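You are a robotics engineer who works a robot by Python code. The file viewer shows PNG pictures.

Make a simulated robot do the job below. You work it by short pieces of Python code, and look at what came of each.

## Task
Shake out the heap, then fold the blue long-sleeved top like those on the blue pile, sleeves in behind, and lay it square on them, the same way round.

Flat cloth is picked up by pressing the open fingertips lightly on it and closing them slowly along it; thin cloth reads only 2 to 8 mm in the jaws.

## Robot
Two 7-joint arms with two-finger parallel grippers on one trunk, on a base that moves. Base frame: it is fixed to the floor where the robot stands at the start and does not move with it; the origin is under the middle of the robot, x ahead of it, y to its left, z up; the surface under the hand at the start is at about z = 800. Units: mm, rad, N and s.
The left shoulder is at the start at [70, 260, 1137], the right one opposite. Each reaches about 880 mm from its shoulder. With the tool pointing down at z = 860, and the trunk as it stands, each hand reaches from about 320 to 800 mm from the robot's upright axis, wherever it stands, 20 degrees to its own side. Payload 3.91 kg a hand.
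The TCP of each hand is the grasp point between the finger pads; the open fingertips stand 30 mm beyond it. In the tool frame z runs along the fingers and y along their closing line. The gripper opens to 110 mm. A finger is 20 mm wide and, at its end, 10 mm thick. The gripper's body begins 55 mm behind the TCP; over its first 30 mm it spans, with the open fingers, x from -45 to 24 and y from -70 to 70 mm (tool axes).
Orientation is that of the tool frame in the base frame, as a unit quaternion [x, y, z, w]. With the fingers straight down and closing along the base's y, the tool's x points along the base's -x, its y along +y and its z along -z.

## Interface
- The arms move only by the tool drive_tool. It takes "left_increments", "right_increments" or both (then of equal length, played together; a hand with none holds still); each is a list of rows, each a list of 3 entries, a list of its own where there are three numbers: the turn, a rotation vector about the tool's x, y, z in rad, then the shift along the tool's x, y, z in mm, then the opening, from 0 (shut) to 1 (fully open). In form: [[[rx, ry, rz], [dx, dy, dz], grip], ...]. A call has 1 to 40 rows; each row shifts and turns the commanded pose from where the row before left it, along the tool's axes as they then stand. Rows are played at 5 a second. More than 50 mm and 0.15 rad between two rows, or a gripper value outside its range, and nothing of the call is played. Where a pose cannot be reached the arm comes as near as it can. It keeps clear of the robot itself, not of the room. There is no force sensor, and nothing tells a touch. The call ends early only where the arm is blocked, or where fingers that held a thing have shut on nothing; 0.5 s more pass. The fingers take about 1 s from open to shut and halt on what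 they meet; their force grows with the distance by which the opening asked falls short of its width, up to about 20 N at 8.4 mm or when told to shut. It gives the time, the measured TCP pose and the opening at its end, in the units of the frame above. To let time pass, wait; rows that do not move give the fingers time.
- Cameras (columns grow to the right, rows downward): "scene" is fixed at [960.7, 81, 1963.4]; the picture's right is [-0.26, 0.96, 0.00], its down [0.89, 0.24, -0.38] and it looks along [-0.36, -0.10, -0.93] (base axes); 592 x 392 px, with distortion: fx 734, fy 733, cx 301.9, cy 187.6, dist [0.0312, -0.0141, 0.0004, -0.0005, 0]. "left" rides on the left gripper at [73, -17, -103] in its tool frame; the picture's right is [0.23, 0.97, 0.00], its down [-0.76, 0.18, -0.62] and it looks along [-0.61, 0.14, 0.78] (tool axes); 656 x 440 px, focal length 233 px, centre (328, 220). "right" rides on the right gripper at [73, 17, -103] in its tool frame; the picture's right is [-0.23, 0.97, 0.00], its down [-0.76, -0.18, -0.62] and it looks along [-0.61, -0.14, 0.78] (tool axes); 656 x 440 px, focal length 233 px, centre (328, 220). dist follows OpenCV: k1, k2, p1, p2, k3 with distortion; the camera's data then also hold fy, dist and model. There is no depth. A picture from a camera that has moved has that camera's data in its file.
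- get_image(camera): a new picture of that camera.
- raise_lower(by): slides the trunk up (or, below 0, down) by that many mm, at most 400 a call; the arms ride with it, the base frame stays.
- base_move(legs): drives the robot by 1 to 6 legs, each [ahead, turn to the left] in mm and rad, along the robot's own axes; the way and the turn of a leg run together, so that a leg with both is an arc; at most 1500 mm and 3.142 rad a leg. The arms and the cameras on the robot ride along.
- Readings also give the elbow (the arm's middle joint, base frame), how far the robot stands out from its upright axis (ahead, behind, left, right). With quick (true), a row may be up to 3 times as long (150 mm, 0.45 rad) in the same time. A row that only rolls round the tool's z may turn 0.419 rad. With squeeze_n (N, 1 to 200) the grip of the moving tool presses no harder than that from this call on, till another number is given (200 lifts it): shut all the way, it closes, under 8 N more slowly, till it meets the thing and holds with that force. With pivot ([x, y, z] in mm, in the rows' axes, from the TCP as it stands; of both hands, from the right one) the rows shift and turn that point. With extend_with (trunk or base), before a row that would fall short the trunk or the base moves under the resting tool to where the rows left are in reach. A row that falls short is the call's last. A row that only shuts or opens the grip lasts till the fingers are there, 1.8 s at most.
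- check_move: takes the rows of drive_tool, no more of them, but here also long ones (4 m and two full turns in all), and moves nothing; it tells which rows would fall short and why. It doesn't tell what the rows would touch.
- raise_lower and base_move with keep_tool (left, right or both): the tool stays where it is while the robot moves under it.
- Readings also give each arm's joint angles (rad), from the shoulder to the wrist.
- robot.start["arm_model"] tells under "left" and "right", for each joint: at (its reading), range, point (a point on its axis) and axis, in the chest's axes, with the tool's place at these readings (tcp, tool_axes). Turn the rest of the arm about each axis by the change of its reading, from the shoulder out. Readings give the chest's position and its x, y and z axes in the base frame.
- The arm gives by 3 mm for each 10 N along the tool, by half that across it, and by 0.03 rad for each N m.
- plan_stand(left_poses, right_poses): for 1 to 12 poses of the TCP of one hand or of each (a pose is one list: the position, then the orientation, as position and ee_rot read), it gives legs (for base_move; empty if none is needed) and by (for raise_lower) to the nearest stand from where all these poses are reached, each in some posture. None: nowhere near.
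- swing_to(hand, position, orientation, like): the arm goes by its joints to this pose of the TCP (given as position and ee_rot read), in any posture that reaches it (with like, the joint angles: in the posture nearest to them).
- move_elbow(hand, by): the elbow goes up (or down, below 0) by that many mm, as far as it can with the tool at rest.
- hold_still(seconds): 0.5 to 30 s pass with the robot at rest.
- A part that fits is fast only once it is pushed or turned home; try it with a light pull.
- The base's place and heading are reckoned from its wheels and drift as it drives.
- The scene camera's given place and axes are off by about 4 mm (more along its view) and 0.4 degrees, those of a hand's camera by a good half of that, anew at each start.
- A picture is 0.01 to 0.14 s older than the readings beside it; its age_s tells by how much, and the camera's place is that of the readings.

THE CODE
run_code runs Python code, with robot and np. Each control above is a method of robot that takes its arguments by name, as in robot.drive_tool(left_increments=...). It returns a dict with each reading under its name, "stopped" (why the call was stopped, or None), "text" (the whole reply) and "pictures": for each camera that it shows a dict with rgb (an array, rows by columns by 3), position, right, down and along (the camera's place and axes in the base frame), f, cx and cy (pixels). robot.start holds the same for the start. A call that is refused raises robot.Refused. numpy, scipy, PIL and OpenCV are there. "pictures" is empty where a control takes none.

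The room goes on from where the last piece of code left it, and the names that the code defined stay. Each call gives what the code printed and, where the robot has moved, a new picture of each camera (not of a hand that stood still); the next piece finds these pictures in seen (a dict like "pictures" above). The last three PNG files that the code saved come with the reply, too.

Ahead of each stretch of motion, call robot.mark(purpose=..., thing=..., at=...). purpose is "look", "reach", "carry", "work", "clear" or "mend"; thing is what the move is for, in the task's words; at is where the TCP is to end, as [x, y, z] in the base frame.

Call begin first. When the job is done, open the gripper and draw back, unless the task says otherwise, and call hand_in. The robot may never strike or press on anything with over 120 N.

Request:
begin()

```text
The code runs in /workdir/runs/start0.
clock: 0.0
left_position: [581.7, 250.0, 1036.4]
left_ee_rot: [0.0, 1.0, 0.0, 0.0]
left_gripper_width: 109.8
left_joint angles: [2.199, 0.386, -2.208, 1.497, -1.25, 0.602, 2.592]
left_elbow: [372.0, 380.0, 1334.0]
right_position: [554.5, -254.3, 1042.8]
right_ee_rot: [0.0, 1.0, 0.0, 0.0]
right_gripper_width: 109.8
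right_joint angles: [2.217, 0.457, -2.131, 1.623, -1.3, 0.559, 2.648]
right_elbow: [360.0, -404.0, 1335.0]
trunk travel left (down, up): [-647.0, 293.0]
robot x, y, heading: [1.4, -1.1, 0.0]
stands out: [640.0, 280.0, 460.0, 480.0]
chest position: [0.1, -0.0, 1136.6]
chest axes: [[1.0, 0.0, -0.0002], [0.0, 1.0, 0.0], [0.0002, 0.0, 1.0]]
at 0 s; pictures: scene, right, left
```

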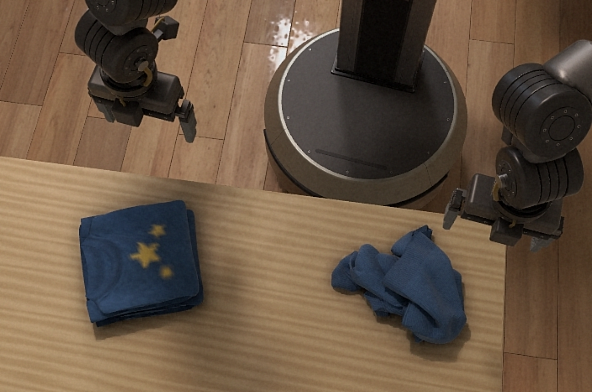

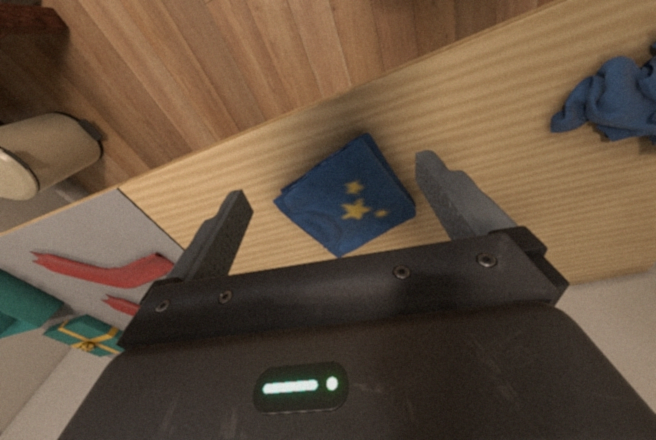

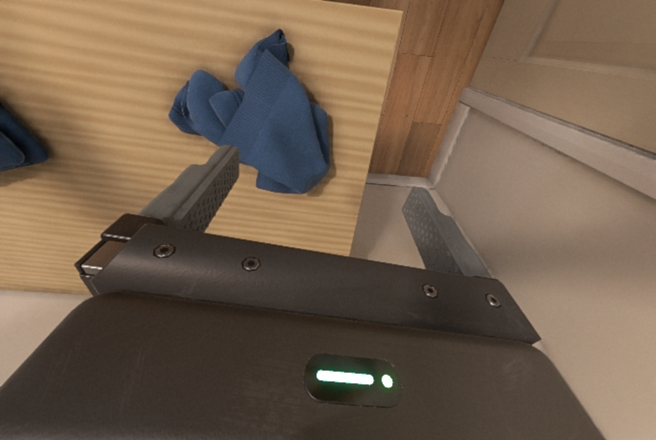

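```python
import numpy as np, cv2
from PIL import Image
S=robot.start
print(S.keys())
for k,v in S['pictures'].items():
    print(k,{a:(b if a!='rgb' else b.shape) for a,b in v.items()})
print(S['arm_model'])
im=S['pictures']['scene']['rgb']
Image.fromarray(im).resize((1776,1176),Image.LANCZOS).save('s.png')
Image.fromarray(im[180:345,60:225]).resize((990,990),Image.BICUBIC).save('s1.png')
Image.fromarray(im[205:370,315:480]).resize((990,990),Image.BICUBIC).save('s2.png')
```

```text
dict_keys(['stopped', 'text', 'clock', 'left_position', 'left_ee_rot', 'left_gripper_width', 'left_joint angles', 'left_elbow', 'right_position', 'right_ee_rot', 'right_gripper_width', 'right_joint angles', 'right_elbow', 'trunk travel left (down, up)', 'robot x, y, heading', 'stands out', 'chest position', 'chest axes', 'pictures', 'arm_model'])
scene {'position': array([ 960.7,   81. , 1963.4]), 'right': array([-0.2627,  0.9649,  0.    ]), 'down': array([ 0.8936,  0.2433, -0.3771]), 'along': array([-0.3638, -0.0991, -0.9262]), 'f': 734.0, 'cx': 301.9, 'cy': 187.6, 'fy': 733.0, 'dist': array([ 0.0312, -0.0141,  0.0004, -0.0005,  0.    ]), 'model': 'radial', 'age_s': 0.085, 'rgb': (392, 592, 3)}
right {'position': array([ 481. , -236.6, 1145.9]), 'right': array([2.277e-01, 9.737e-01, 5.000e-04]), 'down': array([ 0.7614, -0.1784,  0.6234]), 'along': array([ 0.607 , -0.1415, -0.782 ]), 'f': 232.7, 'cx': 328.0, 'cy': 220.0, 'age_s': 0.046, 'rgb': (440, 656, 3)}
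left {'position': array([ 509. ,  233.5, 1139.3]), 'right': array([-2.270e-01,  9.739e-01, -2.000e-04]), 'down': array([0.7615, 0.1775, 0.6233]), 'along': array([ 0.6071,  0.1414, -0.7819]), 'f': 232.7, 'cx': 328.0, 'cy': 220.0, 'age_s': 0.032, 'rgb': (440, 656, 3)}
{'left': {'at': [2.19964, 0.38624, -2.20697, 1.49662, -1.24913, 0.60179, 2.59164], 'range': [[-1.15192, 2.96706], [-0.40143, 2.56563], [-2.56563, 2.56563], [0.03491, 2.51327], [-1.46608, 1.46608], [-2.00713, 2.00713], [-3.00197, 3.00197]], 'point': [[69.8, 187.8, 0.1], [69.8, 260.2, 0.1], [154.8, 302.9, 62.0], [371.7, 379.6, 197.0], [543.9, 227.0, 153.9], [581.3, 249.9, 90.0], [581.3, 249.9, 35.0]], 'axis': [[0.0, -1.0, 0.0], [-0.5884, 0.0, 0.8086], [-0.749, -0.3767, -0.545], [0.2923, 0.5504, -0.7821], [-0.7029, -0.4308, -0.5659], [-0.5227, 0.8525, 0.0003], [0.0003, -0.0002, 1.0]], 'slides': [False, False, False, False, False, False, False], 'tcp': [581.3, 250.0, -100.0], 'tool_axes': [[-1.0, -0.0001, 0.0003], [-0.0001, 1.0, 0.0002], [-0.0003, 0.0002, -1.0]]}, 'right': {'at': [2.21692, 0.45815, -2.13087, 1.62246, -1.30079, 0.55816, 2.64784], 'range': [[-1.15192, 2.96706], [-0.40143, 2.56563], [-2.56563, 2.56563], [0.03491, 2.51327], [-1.46608, 1.46608], [-2.00713, 2.00713], [-3.00197, 3.00197]], 'point': [[69.8, -187.8, 0.1], [69.8, -260.1, 0.1], [151.1, -310.3, 61.4], [359.9, -403.9, 198.3], [518.0, -235.0, 162.3], [554.1, -254.4, 96.5], [554.1, -254.4, 41.5]], 'axis': [[0.0, -1.0, 0.0], [0.6022, 0.0, -0.7983], [0.716, -0.4422, 0.5402], [-0.3227, 0.4765, 0.8178], [0.747, -0.4024, 0.5292], [0.4741, 0.8804, 0.0003], [-0.0002, 0.0004, -1.0]], 'slides': [False, False, False, False, False, False, False], 'tcp': [554.1, -254.3, -93.5], 'tool_axes': [[-1.0, 0.0002, 0.0002], [0.0002, 1.0, 0.0004], [-0.0002, 0.0004,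 -1.0]]}}
at 0 s; pictures: s.png, s1.png, s2.png
```

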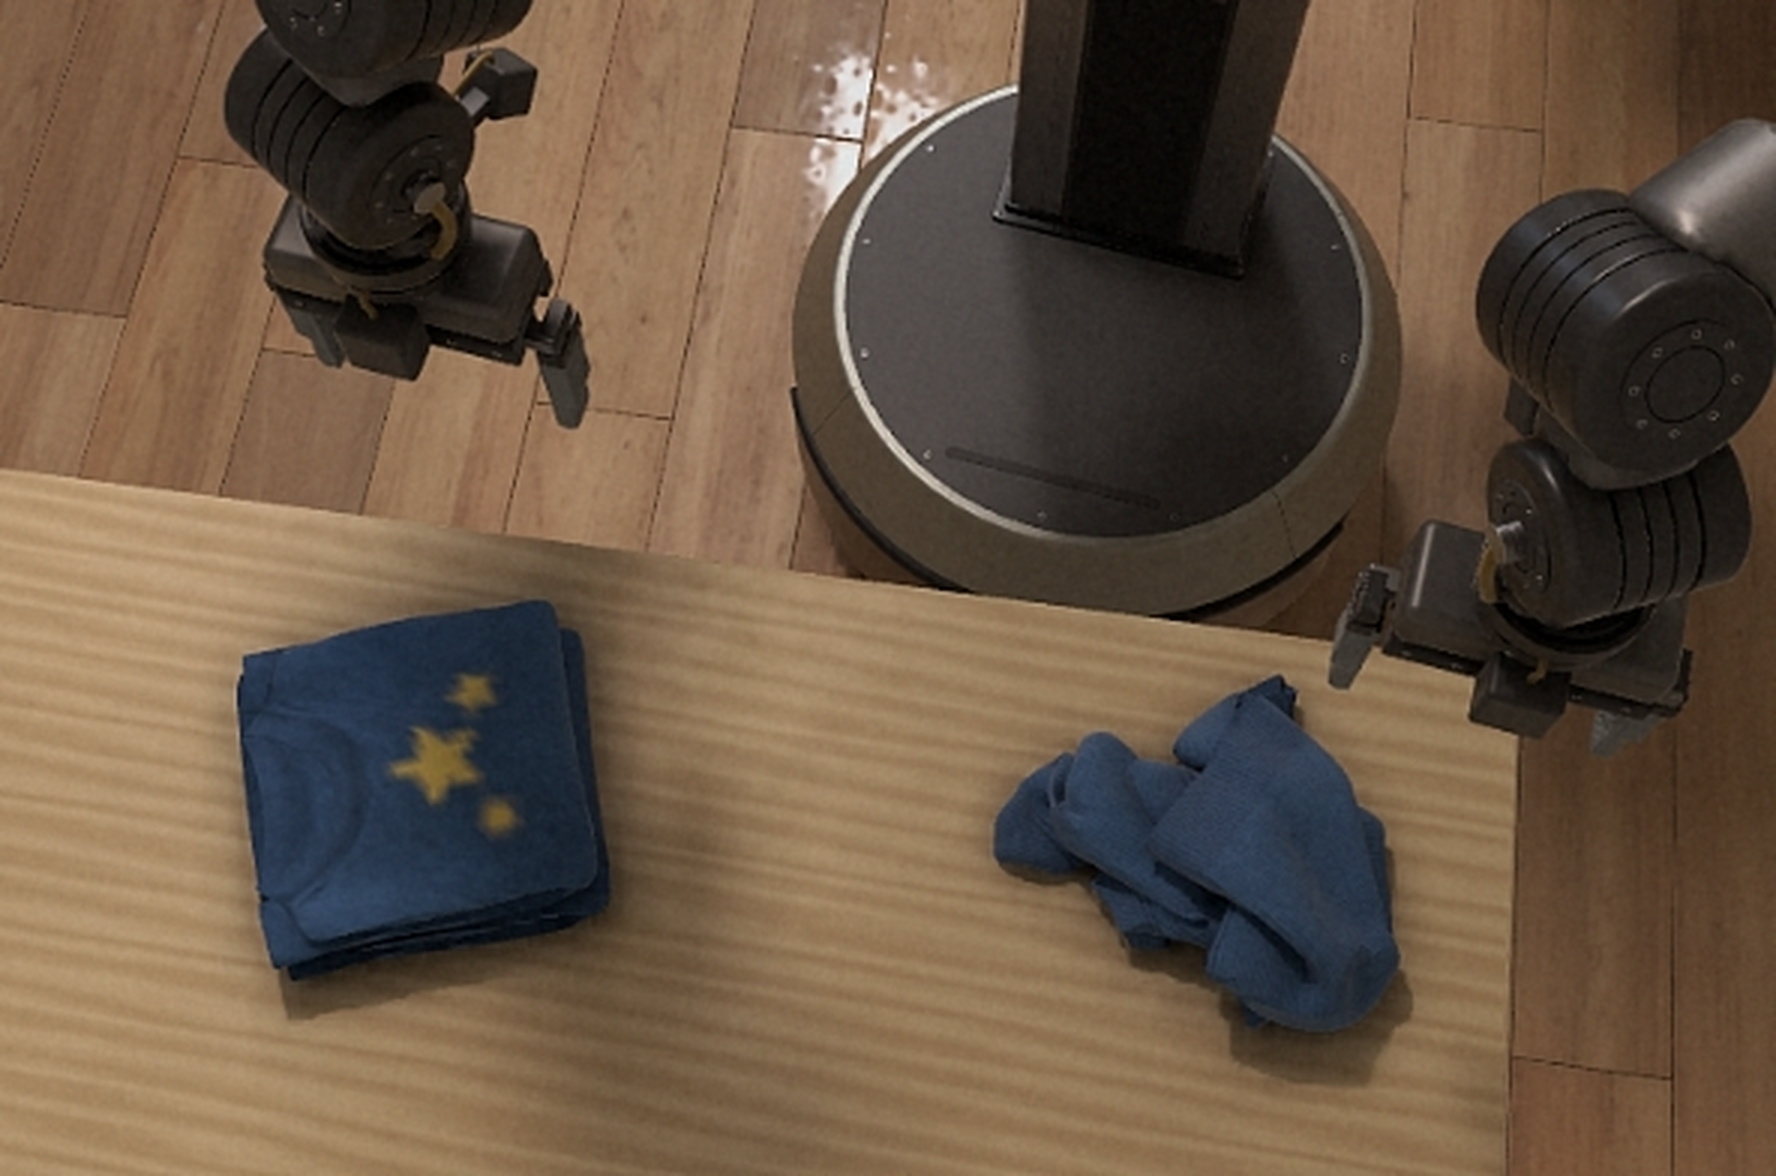

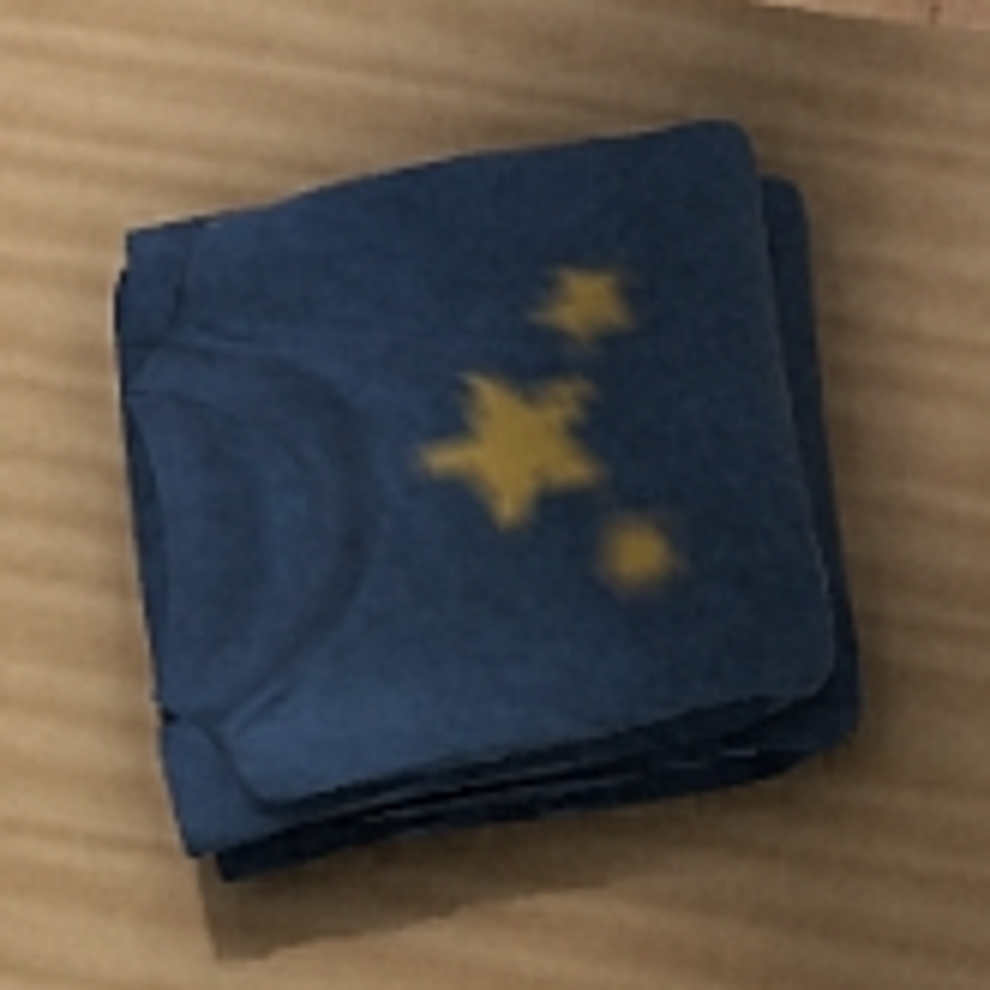

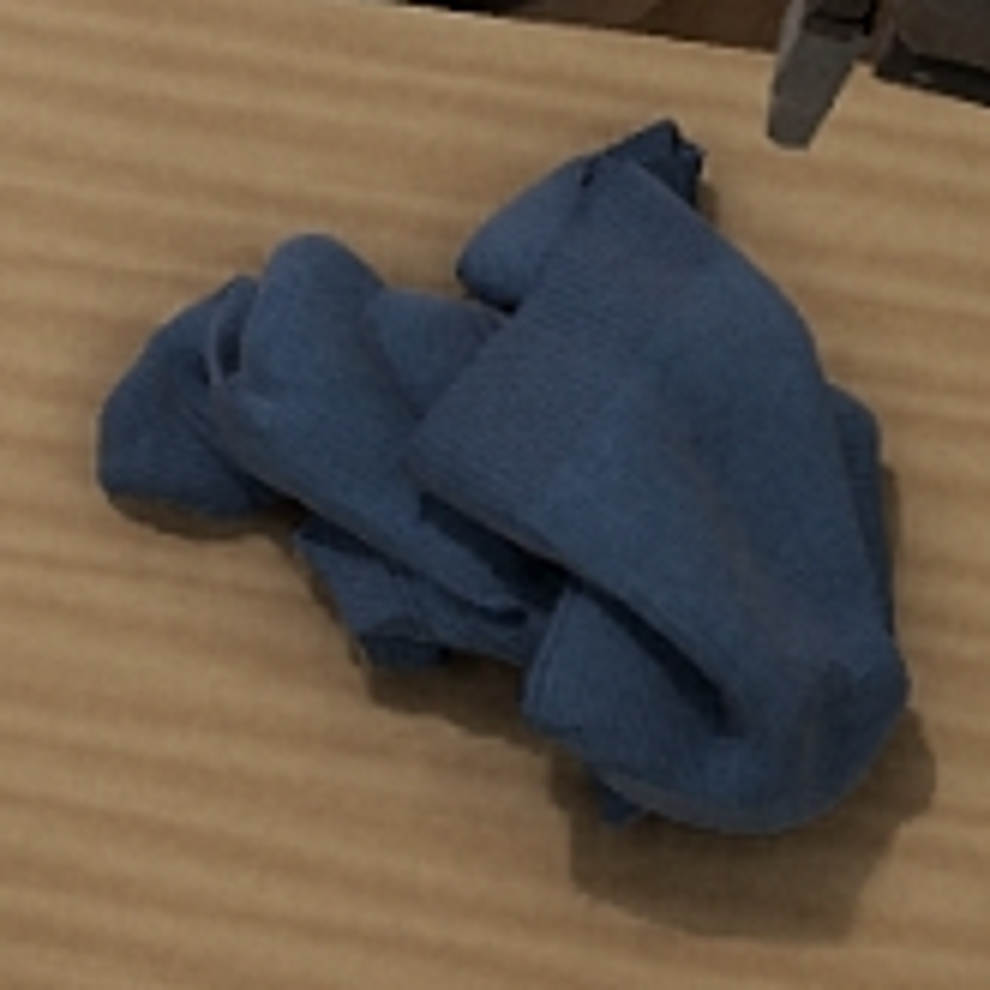

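```python
from scipy.spatial.transform import Rotation as Rot
from PIL import ImageDraw
def proj(cam,P):
    P=np.asarray(P,float); d=P-cam['position']
    z=d@cam['along']; x=(d@cam['right'])/z; y=(d@cam['down'])/z
    if 'dist' in cam:
        k1,k2,p1,p2,k3=cam['dist']; r2=x*x+y*y; f=1+k1*r2+k2*r2**2+k3*r2**3
        x,y=x*f+2*p1*x*y+p2*(r2+2*x*x), y*f+p1*(r2+2*y*y)+2*p2*x*y
    u=cam['f']*x+cam['cx']; v=cam.get('fy',cam['f'])*y+cam['cy']
    u=np.where(z>1,u,-1e4); v=np.where(z>1,v,-1e4)
    return np.stack([u,v],-1)
def ray(cam,u,v):
    x=(u-cam['cx'])/cam['f']; y=(v-cam['cy'])/cam.get('fy',cam['f'])
    if 'dist' in cam:
        K=np.eye(3); x,y=cv2.undistortPoints(np.array([[[x,y]]],float),K,np.array(cam['dist']))[0,0]
    d=x*cam['right']+y*cam['down']+cam['along']; return d/np.linalg.norm(d)
def back(cam,u,v,z=800):
    d=ray(cam,u,v); return cam['position']+d*(z-cam['position'][2])/d[2]
def tri(*obs):
    A=np.zeros((3,3));b=np.zeros(3)
    for cam,u,v in obs:
        d=ray(cam,u,v);M=np.eye(3)-np.outer(d,d);A+=M;b+=M@cam['position']
    p=np.linalg.solve(A,b)
    return p,[np.round(proj(c,p)-[u,v],1) for c,u,v in obs]
def top(cam,xr=(300,1000),yr=(-650,450),z=800,s=1.5,name=None,gain=1.0,grid=100):
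    # up = +x, left = +y
    xs=np.arange(xr[1],xr[0],-1/s); ys=np.arange(yr[1],yr[0],-1/s)
    X,Y=np.meshgrid(xs,ys,indexing='ij')
    uv=proj(cam,np.stack([X,Y,np.full_like(X,z)],-1)).astype(np.float32)
    o=cv2.remap(cam['rgb'],uv[...,0],uv[...,1],cv2.INTER_CUBIC)
    o=np.clip(o.astype(float)*gain,0,255).astype(np.uint8)
    I=Image.fromarray(o); D=ImageDraw.Draw(I,'RGBA')
    if grid:
        for x in range(int(np.ceil(xr[0]/grid))*grid,int(xr[1])+1,grid):
            r=(xr[1]-x)*s; D.line([(0,r),(I.width,r)],fill=(255,255,255,60)); D.text((2,r),str(x),fill=(255,255,0))
        for y in range(int(np.ceil(yr[0]/grid))*grid,int(yr[1])+1,grid):
            c=(yr[1]-y)*s; D.line([(c,0),(c,I.height)],fill=(255,255,255,60)); D.text((c+2,2),str(y),fill=(255,255,0))
    if name: I.save(name)
    return I
P0=S['pictures']
top(P0['scene'],name='a.png',gain=1.3);top(P0['left'],name='b.png',xr=(300,1200),yr=(-650,450),s=1.2);top(P0['right'],name='c.png',xr=(300,1200),yr=(-1050,450),s=1)
```

```text
at 0 s; pictures: a.png, b.png, c.png
```

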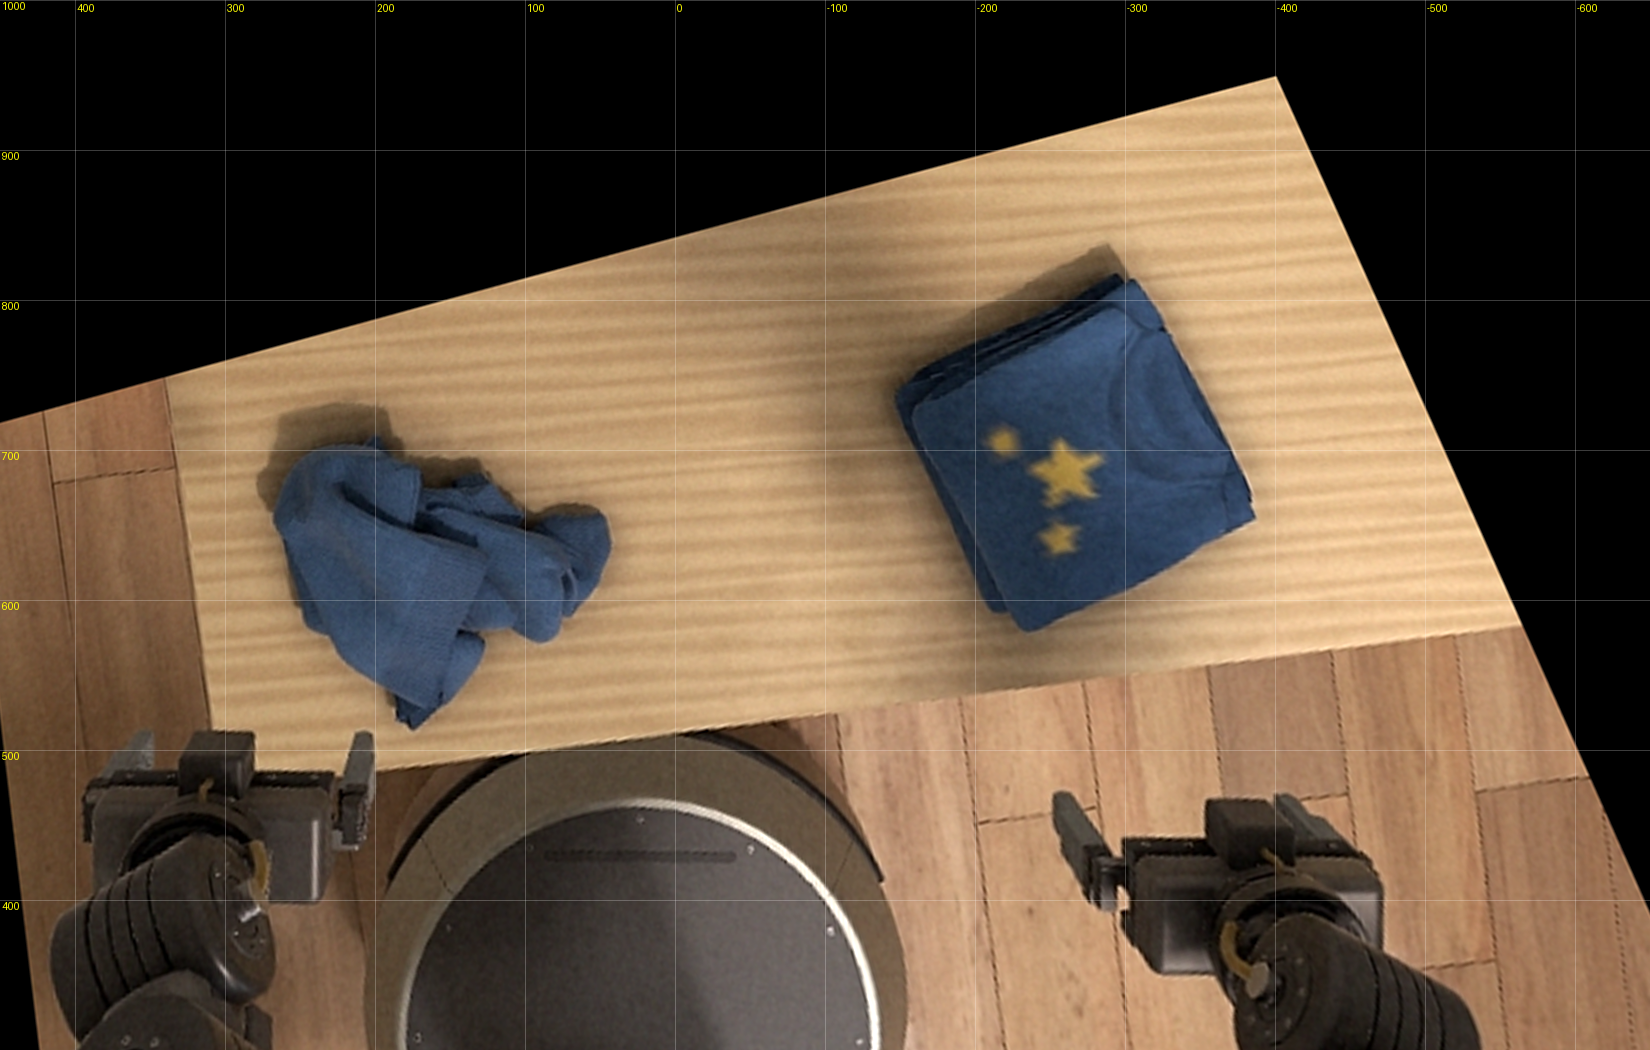

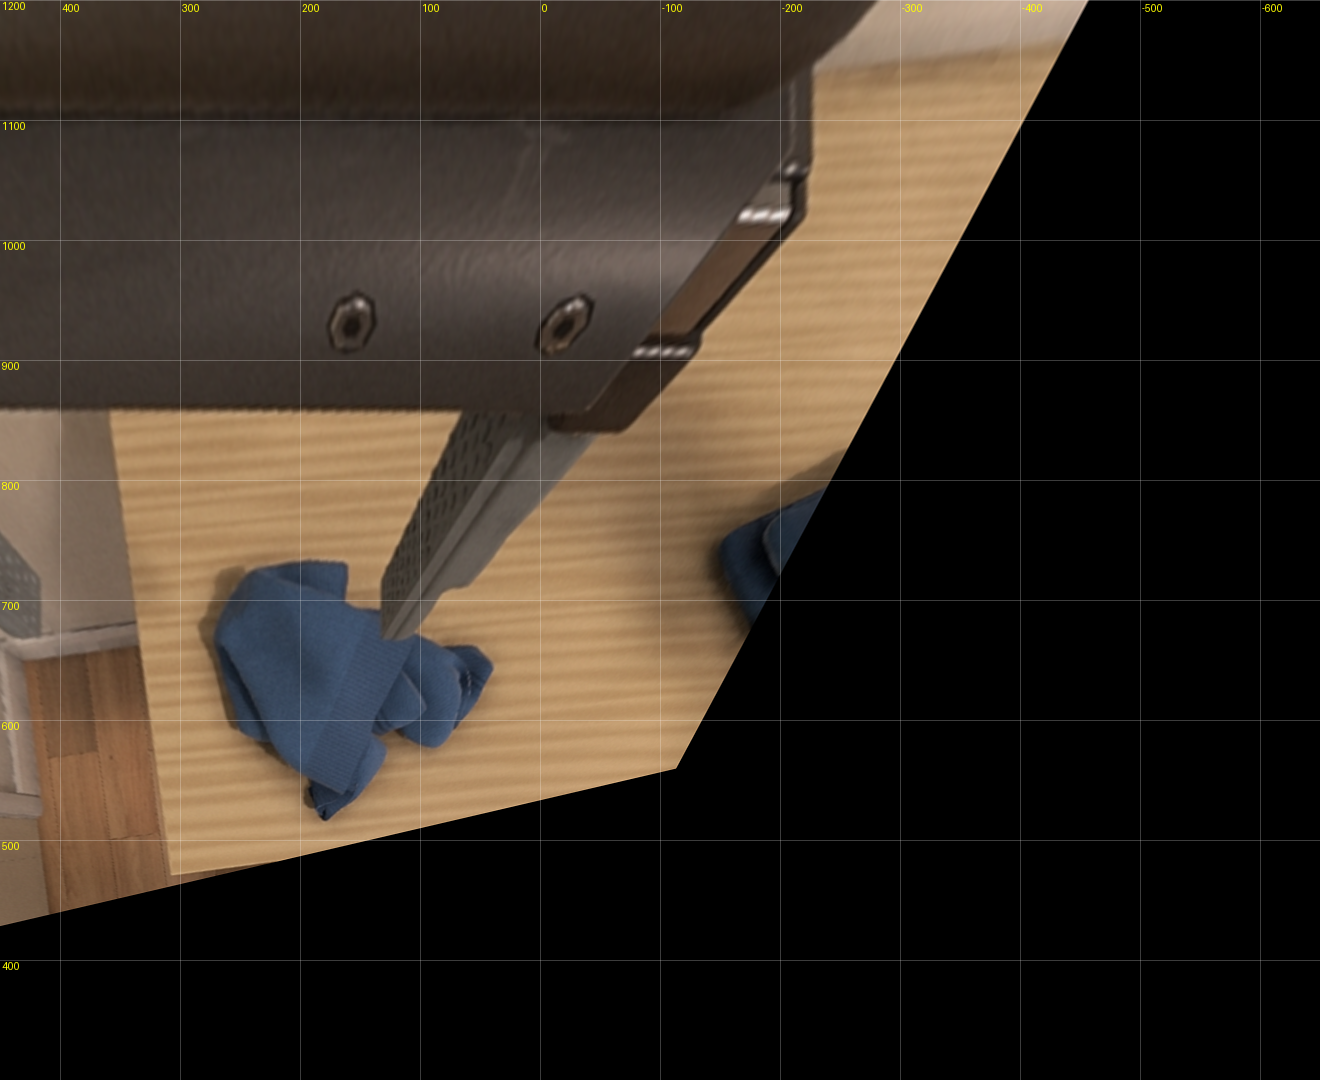

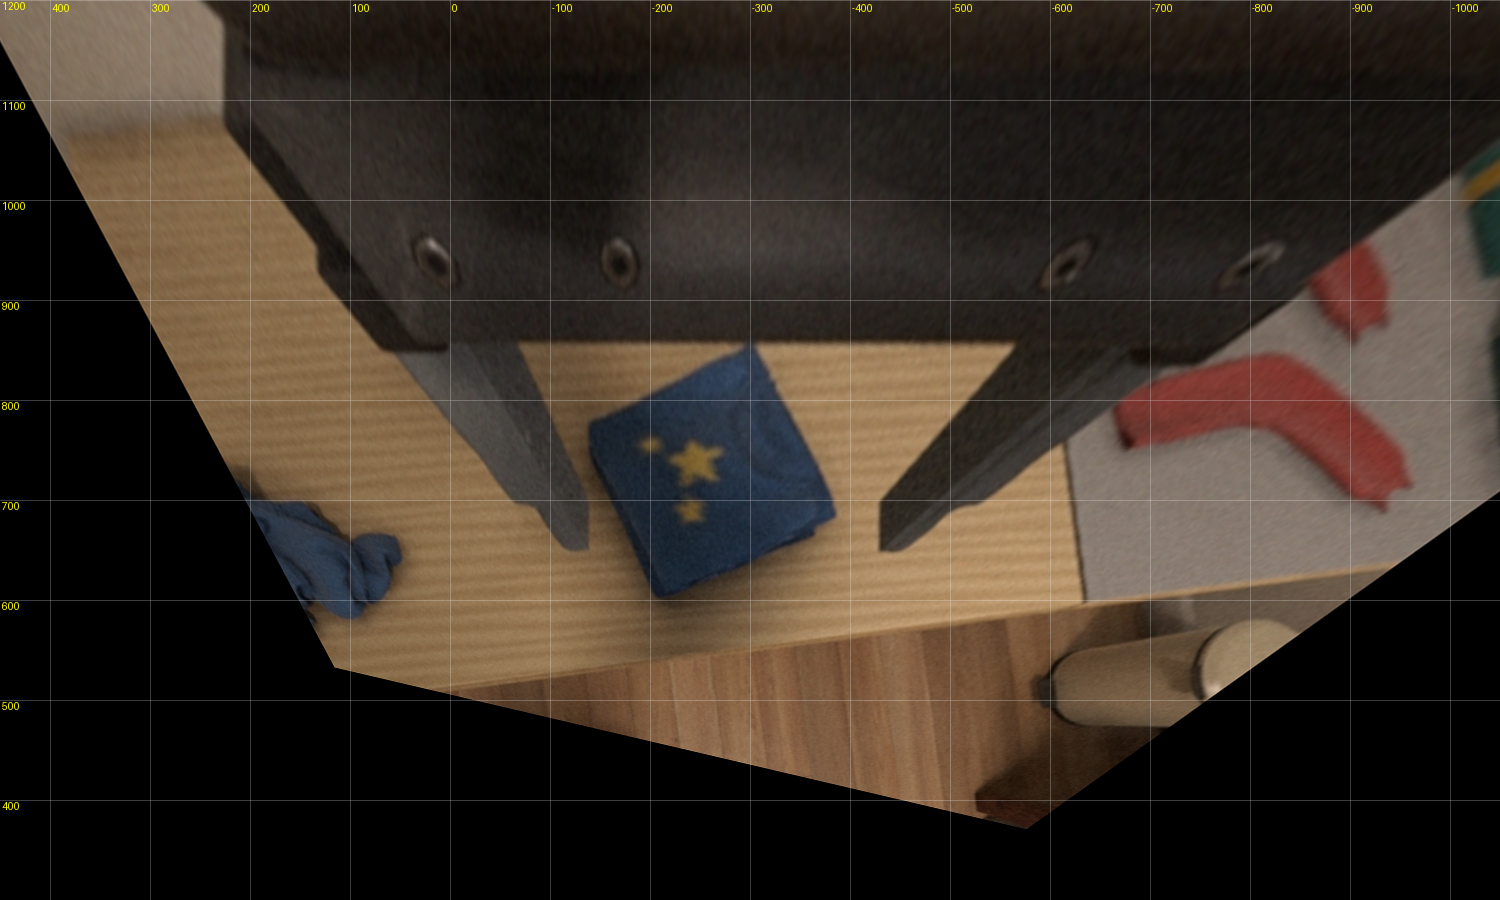

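```python
def crop(cam,u0,v0,u1,v1,k,name,gain=1.0,gamma=1.0,tick=20):
    a=cam['rgb'][v0:v1,u0:u1].astype(float)
    a=np.clip(255*(a*gain/255)**gamma,0,255).astype(np.uint8)
    I=Image.fromarray(a).resize(((u1-u0)*k,(v1-v0)*k),Image.BICUBIC); D=ImageDraw.Draw(I,'RGBA')
    for u in range(-(-u0//tick)*tick,u1,tick):
        c=(u-u0+.5)*k; D.line([(c,0),(c,8)],fill=(255,255,0)); D.text((c+2,8),str(u),fill=(255,255,0))
    for v in range(-(-v0//tick)*tick,v1,tick):
        c=(v-v0+.5)*k; D.line([(0,c),(8,c)],fill=(255,255,0)); D.text((10,c-4),str(v),fill=(255,255,0))
    I.save(name); return I
def avg(camera,n=6):
    ims=[robot.get_image(camera=camera)['pictures'][camera] for _ in range(n)]
    c=dict(ims[-1]); c['rgb']=np.mean([i['rgb'].astype(float) for i in ims],0).round().astype(np.uint8); return c
L0=avg('left');R0=avg('right');S0=avg('scene')
crop(L0,155,15,345,205,6,'a.png',gain=1.6)
crop(R0,260,120,430,270,7,'b.png',gain=1.6)
crop(S0,320,210,480,360,7,'c.png',gain=1.8)
```

```text
at 0 s; pictures: a.png, b.png, c.png
```

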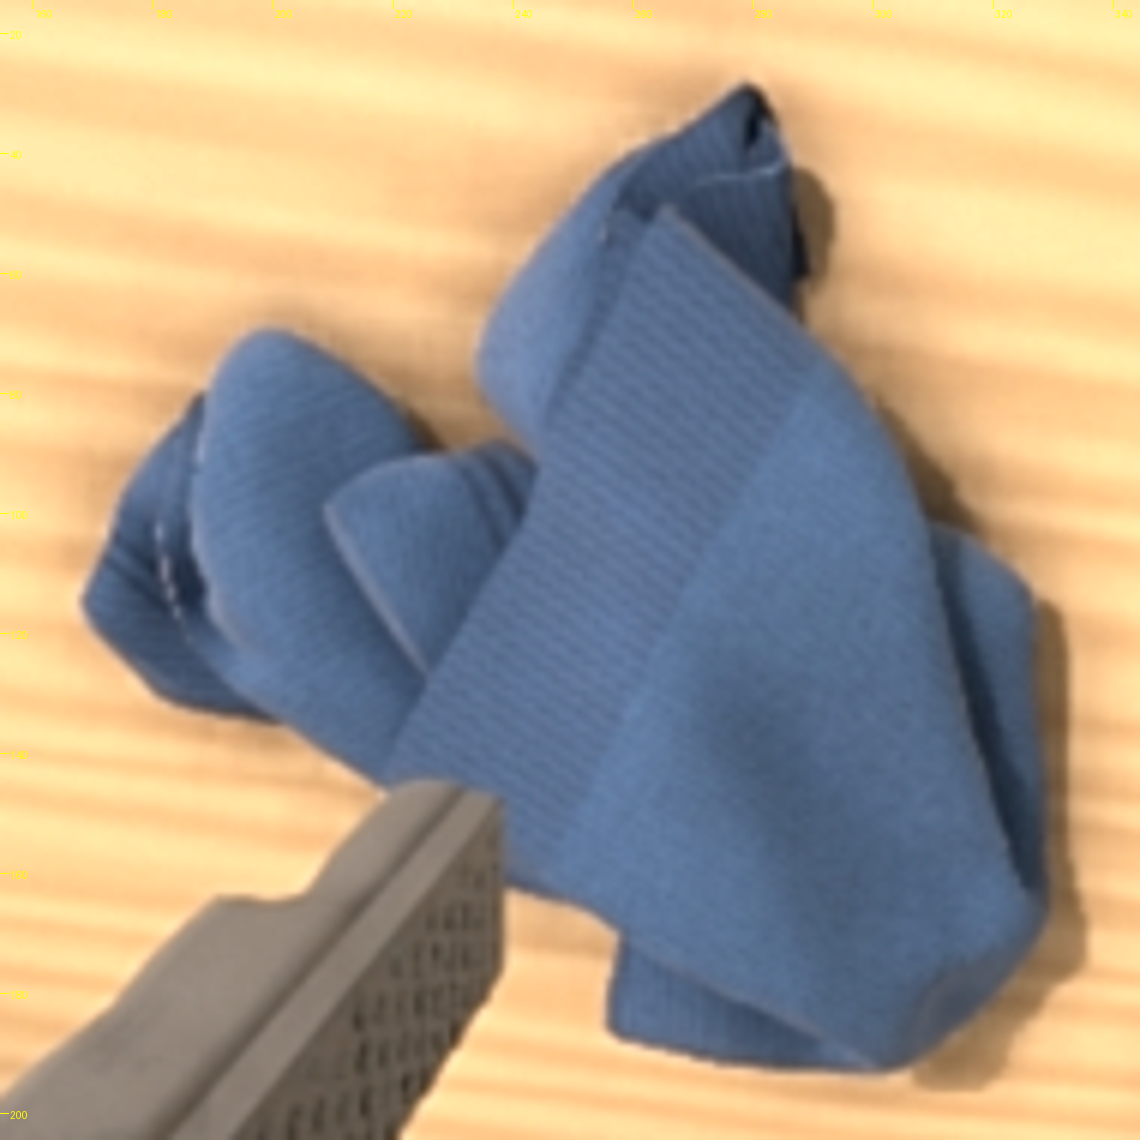

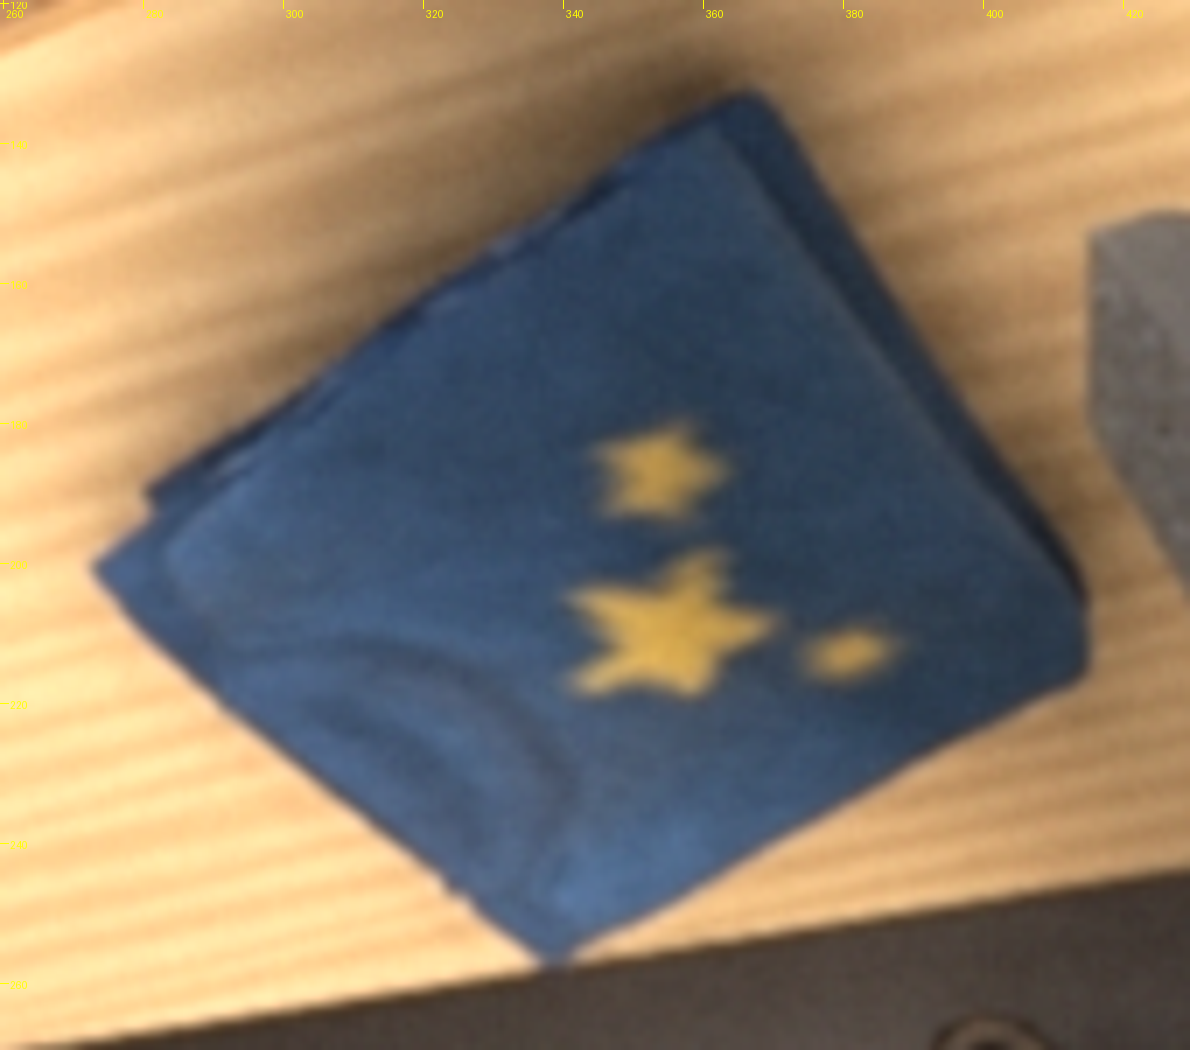

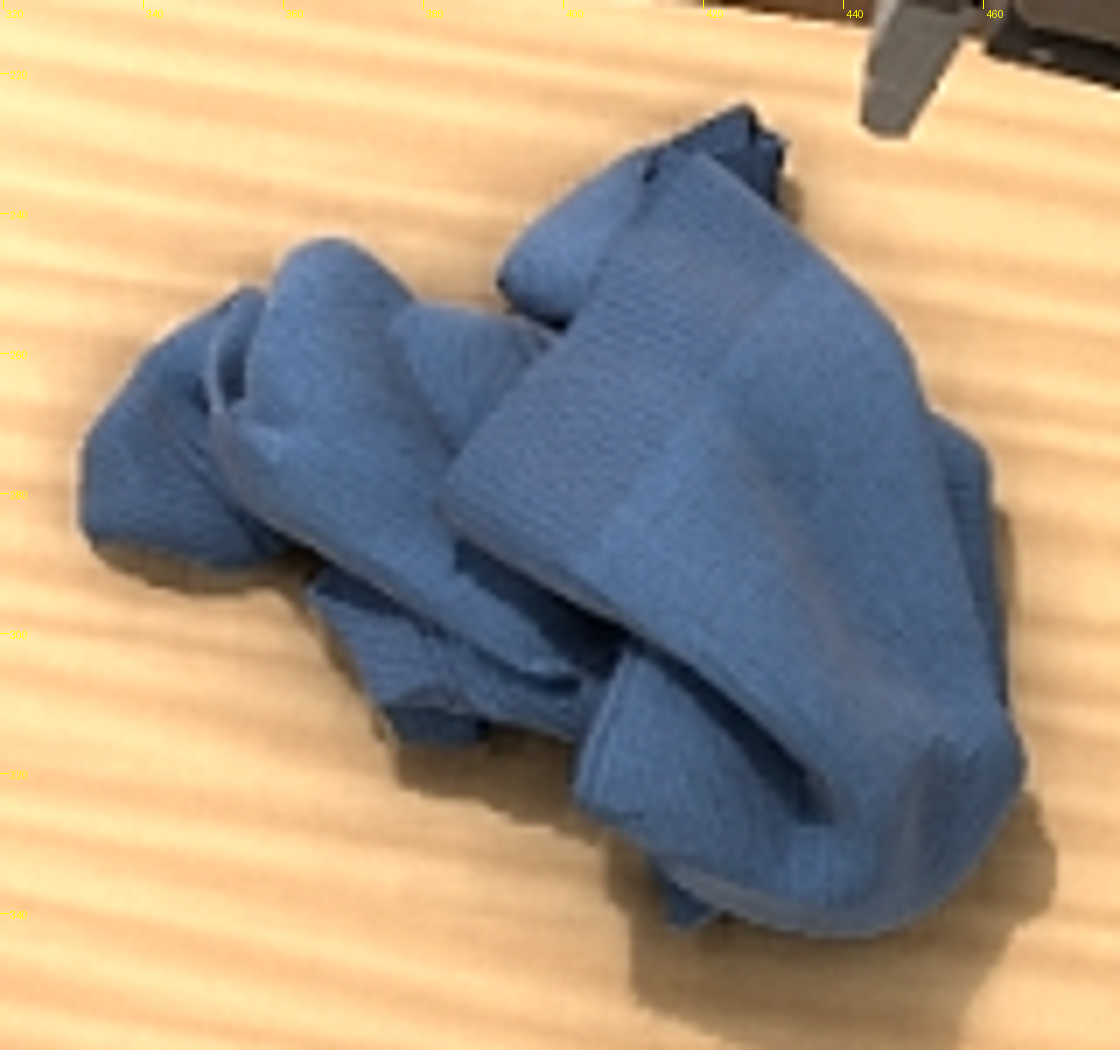

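```python
np.set_printoptions(precision=1,suppress=True)
for n,a,b in [('A',(419,230.5),(265.3,48.8)),('B',(382,279),(217,145)),('C',(402,324),(256,186)),('cuff',(426,224),(279,28)),('ribA',(436,246),(291,74)),('x',(375.5,256),(208.5,99)),('y',(465.5,318),(329,166))]:
    print(n,tri((S0,*a),(L0,*b)))
def stars(c,box):
    u0,v0,u1,v1=box; a=c['rgb'][v0:v1,u0:u1].astype(float)
    m=(a[...,0]-a[...,2]>20).astype(np.uint8)
    n,l,st,ce=cv2.connectedComponentsWithStats(m)
    return [(st[i,4],ce[i]+[u0,v0]) for i in range(1,n)]
a=stars(S0,(120,218,182,285));b=stars(R0,(335,175,392,222));print(a,b)
for i in range(3): print(tri((S0,*a[i][1]),(R0,*b[i][1])))
crop(S0,70,190,215,335,8,'a.png',gain=2.0)
```

```text
A (array([535.6, 166.3, 819.1]), [array([1.1, 1.2]), array([-1.9, -1.9])])
B (array([642.4, 123.6, 859. ]), [array([0.7, 0.7]), array([-1.2, -0.7])])
C (array([699.1, 169.4, 845.4]), [array([0.8, 0.6]), array([-1. , -0.5])])
cuff (array([514.7, 176.5, 801.5]), [array([1. , 1.1]), array([-1.8, -2. ])])
ribA (array([553.6, 197.9, 818.8]), [array([0.8, 0.6]), array([-1.2, -0.9])])
x (array([599.9, 106.1, 830. ]), [array([0.5, 0.7]), array([-1.1, -0.9])])
y (array([657. , 266.7, 819.2]), [array([1.8, 0.6]), array([-1.8, -0.6])])
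[(np.int32(88), array([157.4, 230.2])), (np.int32(367), array([145.7, 254. ])), (np.int32(74), array([165.9, 271.7]))] [(np.int32(121), array([353.5, 187.1])), (np.int32(313), array([354.9, 209.8])), (np.int32(48), array([380.6, 212.9]))]
(array([ 656.4, -239.9,  855.1]), [array([0.1, 0. ]), array([-0.1,  0. ])])
(array([ 698. , -244.6,  853.5]), [array([0.2, 0.1]), array([-0.2,  0.1])])
(array([ 716.1, -205.7,  849.6]), [array([0.1, 0. ]), array([-0.1,  0.1])])
at 0 s; pictures: a.png
```

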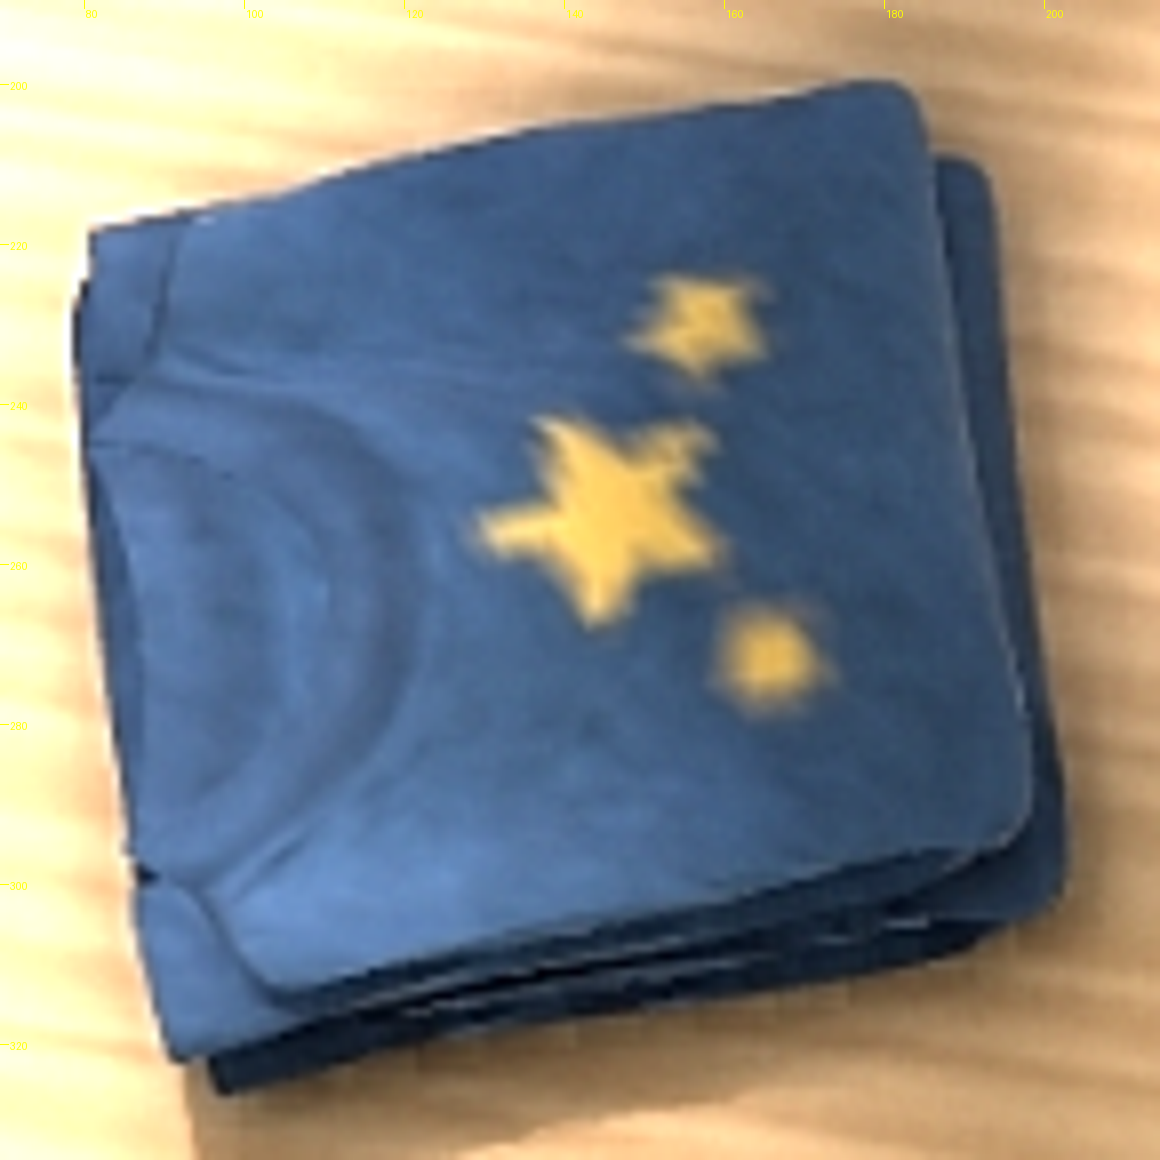

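```python
print('floor corner',back(L0,432,186,0),'skirting',back(L0,468,105,0),back(L0,480,40,0),back(L0,368,178,0))
print('edge',back(S0,0,157),back(S0,440,212),back(S0,505,250),back(S0,502,390))
print('right floor things',back(R0,100,150,0),back(R0,67,20,0))
for n,p in dict(cl=(89.5,321.5),cr=(80.5,218.5)).items(): print(n,back(S0,*p,835))
for n,p in dict(fl=(199,293),fr=(184,199)).items(): print(n,back(S0,*p,845))
top(S0,xr=(560,860),yr=(-420,-100),z=845,s=3.5,gain=1.8,grid=50,name='a.png')
from scipy.spatial.transform import Slerp
from scipy.interpolate import PchipInterpolator
state=S
def pose(h,st=None):
    st=st or state
    return np.array(st[h+'_position'],float),Rot.from_quat(st[h+'_ee_rot'])
DOWN=Rot.from_quat([0,1,0,0])
def ori(yaw=0,tilt=0,roll=0):
    # yaw (deg) about base z; tilt (deg) swings the fingers toward the yaw direction; roll (deg) about the fingers
    return Rot.from_euler('z',yaw,degrees=True)*Rot.from_euler('y',-tilt,degrees=True)*DOWN*Rot.from_euler('z',roll,degrees=True)
print(ori(0,30).as_matrix())
r=robot.check_move(left_increments=[[[0,0,0],[45,-84,100],0.5]]);print(r['text'])
```

```text
floor corner [1023.7  952.2    0. ] skirting [607.5 902.    0. ] [391.6 810.5   0. ] [1057.5  586.     0. ]
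edge [ 585.7 -562.9  800. ] [485.4 193.  800. ] [523.  309.2 800. ] [746.6 340.6 800. ]
right floor things [  663.9 -1467.4     0. ] [  217.8 -1175.6     0. ]
cl [ 818.3 -296.6  835. ]
cr [ 664.5 -373.   835. ]
fl [ 734.  -146.3  845. ]
fr [ 591.4 -219.2  845. ]
[[-0.9  0.   0.5]
 [ 0.   1.   0. ]
 [-0.5  0.  -0.9]]
every row is in reach
at 0 s; pictures: scene, a.png
```

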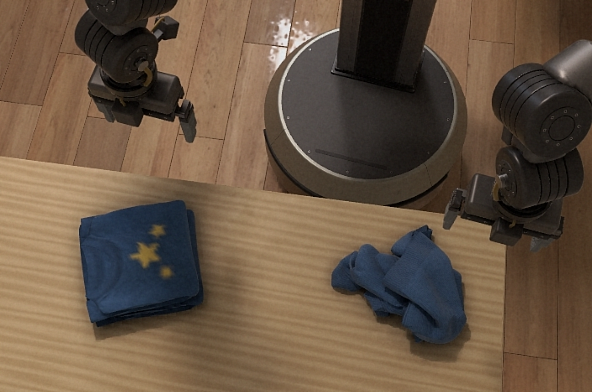

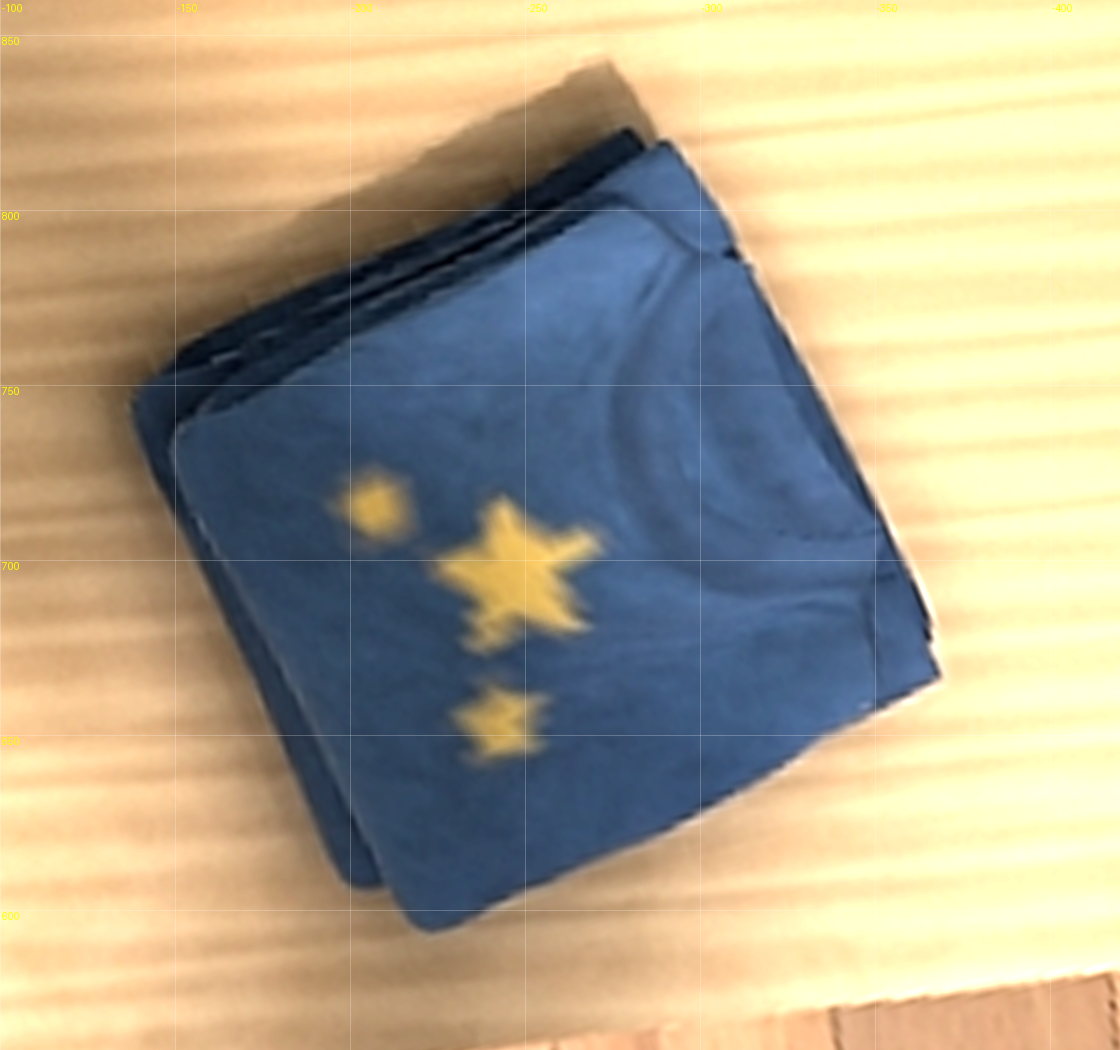

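```python
from scipy.interpolate import CubicHermiteSpline
CMD={h:[*pose(h,S),1.0] for h in ('left','right')}
def resync(h=None):
    for k in ([h] if h else ['left','right']):
        CMD[k][0],CMD[k][1]=pose(k)
def upd(r):
    global state
    state=r
    if r.get('stopped'): print('STOPPED',r['stopped'])
    return r
def sample(h,wps,ns,smooth=True):
    p0,R0_,g0=CMD[h]
    P=[p0];Rs=[R0_];G=[g0]
    for w in wps:
        P.append(P[-1] if w[0] is None else np.array(w[0],float)); Rs.append(Rs[-1] if w[1] is None else w[1]); G.append(G[-1] if w[2] is None else w[2])
    t=np.r_[0,np.cumsum(ns)].astype(float); ts=np.arange(1,t[-1]+1)
    P=np.array(P)
    ang=np.r_[0,np.cumsum([(Rs[i].inv()*Rs[i+1]).magnitude() for i in range(len(wps))])]
    Y=np.c_[P,ang]
    if smooth:
        d=PchipInterpolator(t,Y).derivative()(t); d[0]*=0.3; d[-1]*=0.2
        Ys=CubicHermiteSpline(t,Y,d)(ts)
    else: Ys=np.stack([np.interp(ts,t,Y[:,k]) for k in range(4)],1)
    out=[]
    for tt,y in zip(ts,Ys):
        i=min(np.searchsorted(t,tt,'left')-1,len(wps)-1)
        da=ang[i+1]-ang[i]; f=(y[3]-ang[i])/da if da>1e-9 else 1
        out.append((y[:3],Rs[i]*Rot.from_rotvec((Rs[i].inv()*Rs[i+1]).as_rotvec()*f),float(np.interp(tt,t,G))))
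    return out
def rows_of(h,sm):
    p,R,_=CMD[h];rows=[]
    for q,Q,g in sm:
        rows.append([(R.inv()*Q).as_rotvec().tolist(),R.inv().apply(q-p).tolist(),float(np.clip(g,0,1))]);p,R=q,Q
    return rows
def show():
    for h in ('left','right'):
        p,R=pose(h); print(h,p,'w',state[h+'_gripper_width'],'err',p-CMD[h][0],'rot %.3f'%(R.inv()*CMD[h][1]).magnitude(),'elbow',state[h+'_elbow'],np.round(state[h+'_joint angles'],2).tolist())
    print('t',state['clock'],'base',state['robot x, y, heading'],'chest',state['chest position'])
def play(sms,check=False,**kw):
    args={h+'_increments':rows_of(h,sm) for h,sm in sms.items()}
    mx=max(np.linalg.norm(r[1]) for a in args.values() for r in a); ma=max(np.linalg.norm(r[0]) for a in args.values() for r in a)
    if check:
        r=robot.check_move(**args); print('rows',len(next(iter(args.values()))),'max %.0f mm %.2f rad:'%(mx,ma),r['text']); return r
    r=upd(robot.drive_tool(**args,**kw))
    for h,sm in sms.items():
        CMD[h]=list(sm[-1])
    if r.get('stopped') or 'short' in r['text']:
        print(r['text'][:600]); resync()
    return r
def go(ns,L=None,R=None,check=False,smooth=True,**kw):
    sms={h:sample(h,w,ns,smooth) for h,w in (('left',L),('right',R)) if w}
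    return play(sms,check,**kw)
robot.mark(purpose='reach',thing='the heap (blue long-sleeved top)',at=[536,166,830])
r=upd(robot.base_move(legs=[[195,0.1265]],keep_tool='both'));print(r['text']);resync()
```

```text
clock: 2.7
left_position: [579.2, 250.1, 1036.3]
left_ee_rot: [-0.003, 1.0, 0.001, -0.001]
left_gripper_width: 109.8
left_joint angles: [2.238, 0.468, -2.061, 1.85, -1.257, 0.522, 2.834]
left_elbow: [415.0, 429.0, 1341.0]
right_position: [552.0, -253.6, 1042.8]
right_ee_rot: [-0.003, 1.0, -0.002, 0.001]
right_gripper_width: 109.8
right_joint angles: [2.318, 0.686, -2.042, 2.089, -1.323, 0.499, 2.953]
right_elbow: [420.0, -457.1, 1337.0]
trunk travel left (down, up): [-646.0, 294.0]
robot x, y, heading: [85.7, 4.4, 0.054]
stands out: [560.0, 280.0, 480.0, 560.0]
chest position: [85.7, 2.5, 1136.2]
chest axes: [[0.9983, 0.0579, -0.0004], [-0.0579, 0.9983, 0.0002], [0.0004, -0.0001, 1.0]]
cut short: leg 1
at 3 s; pictures: scene
```

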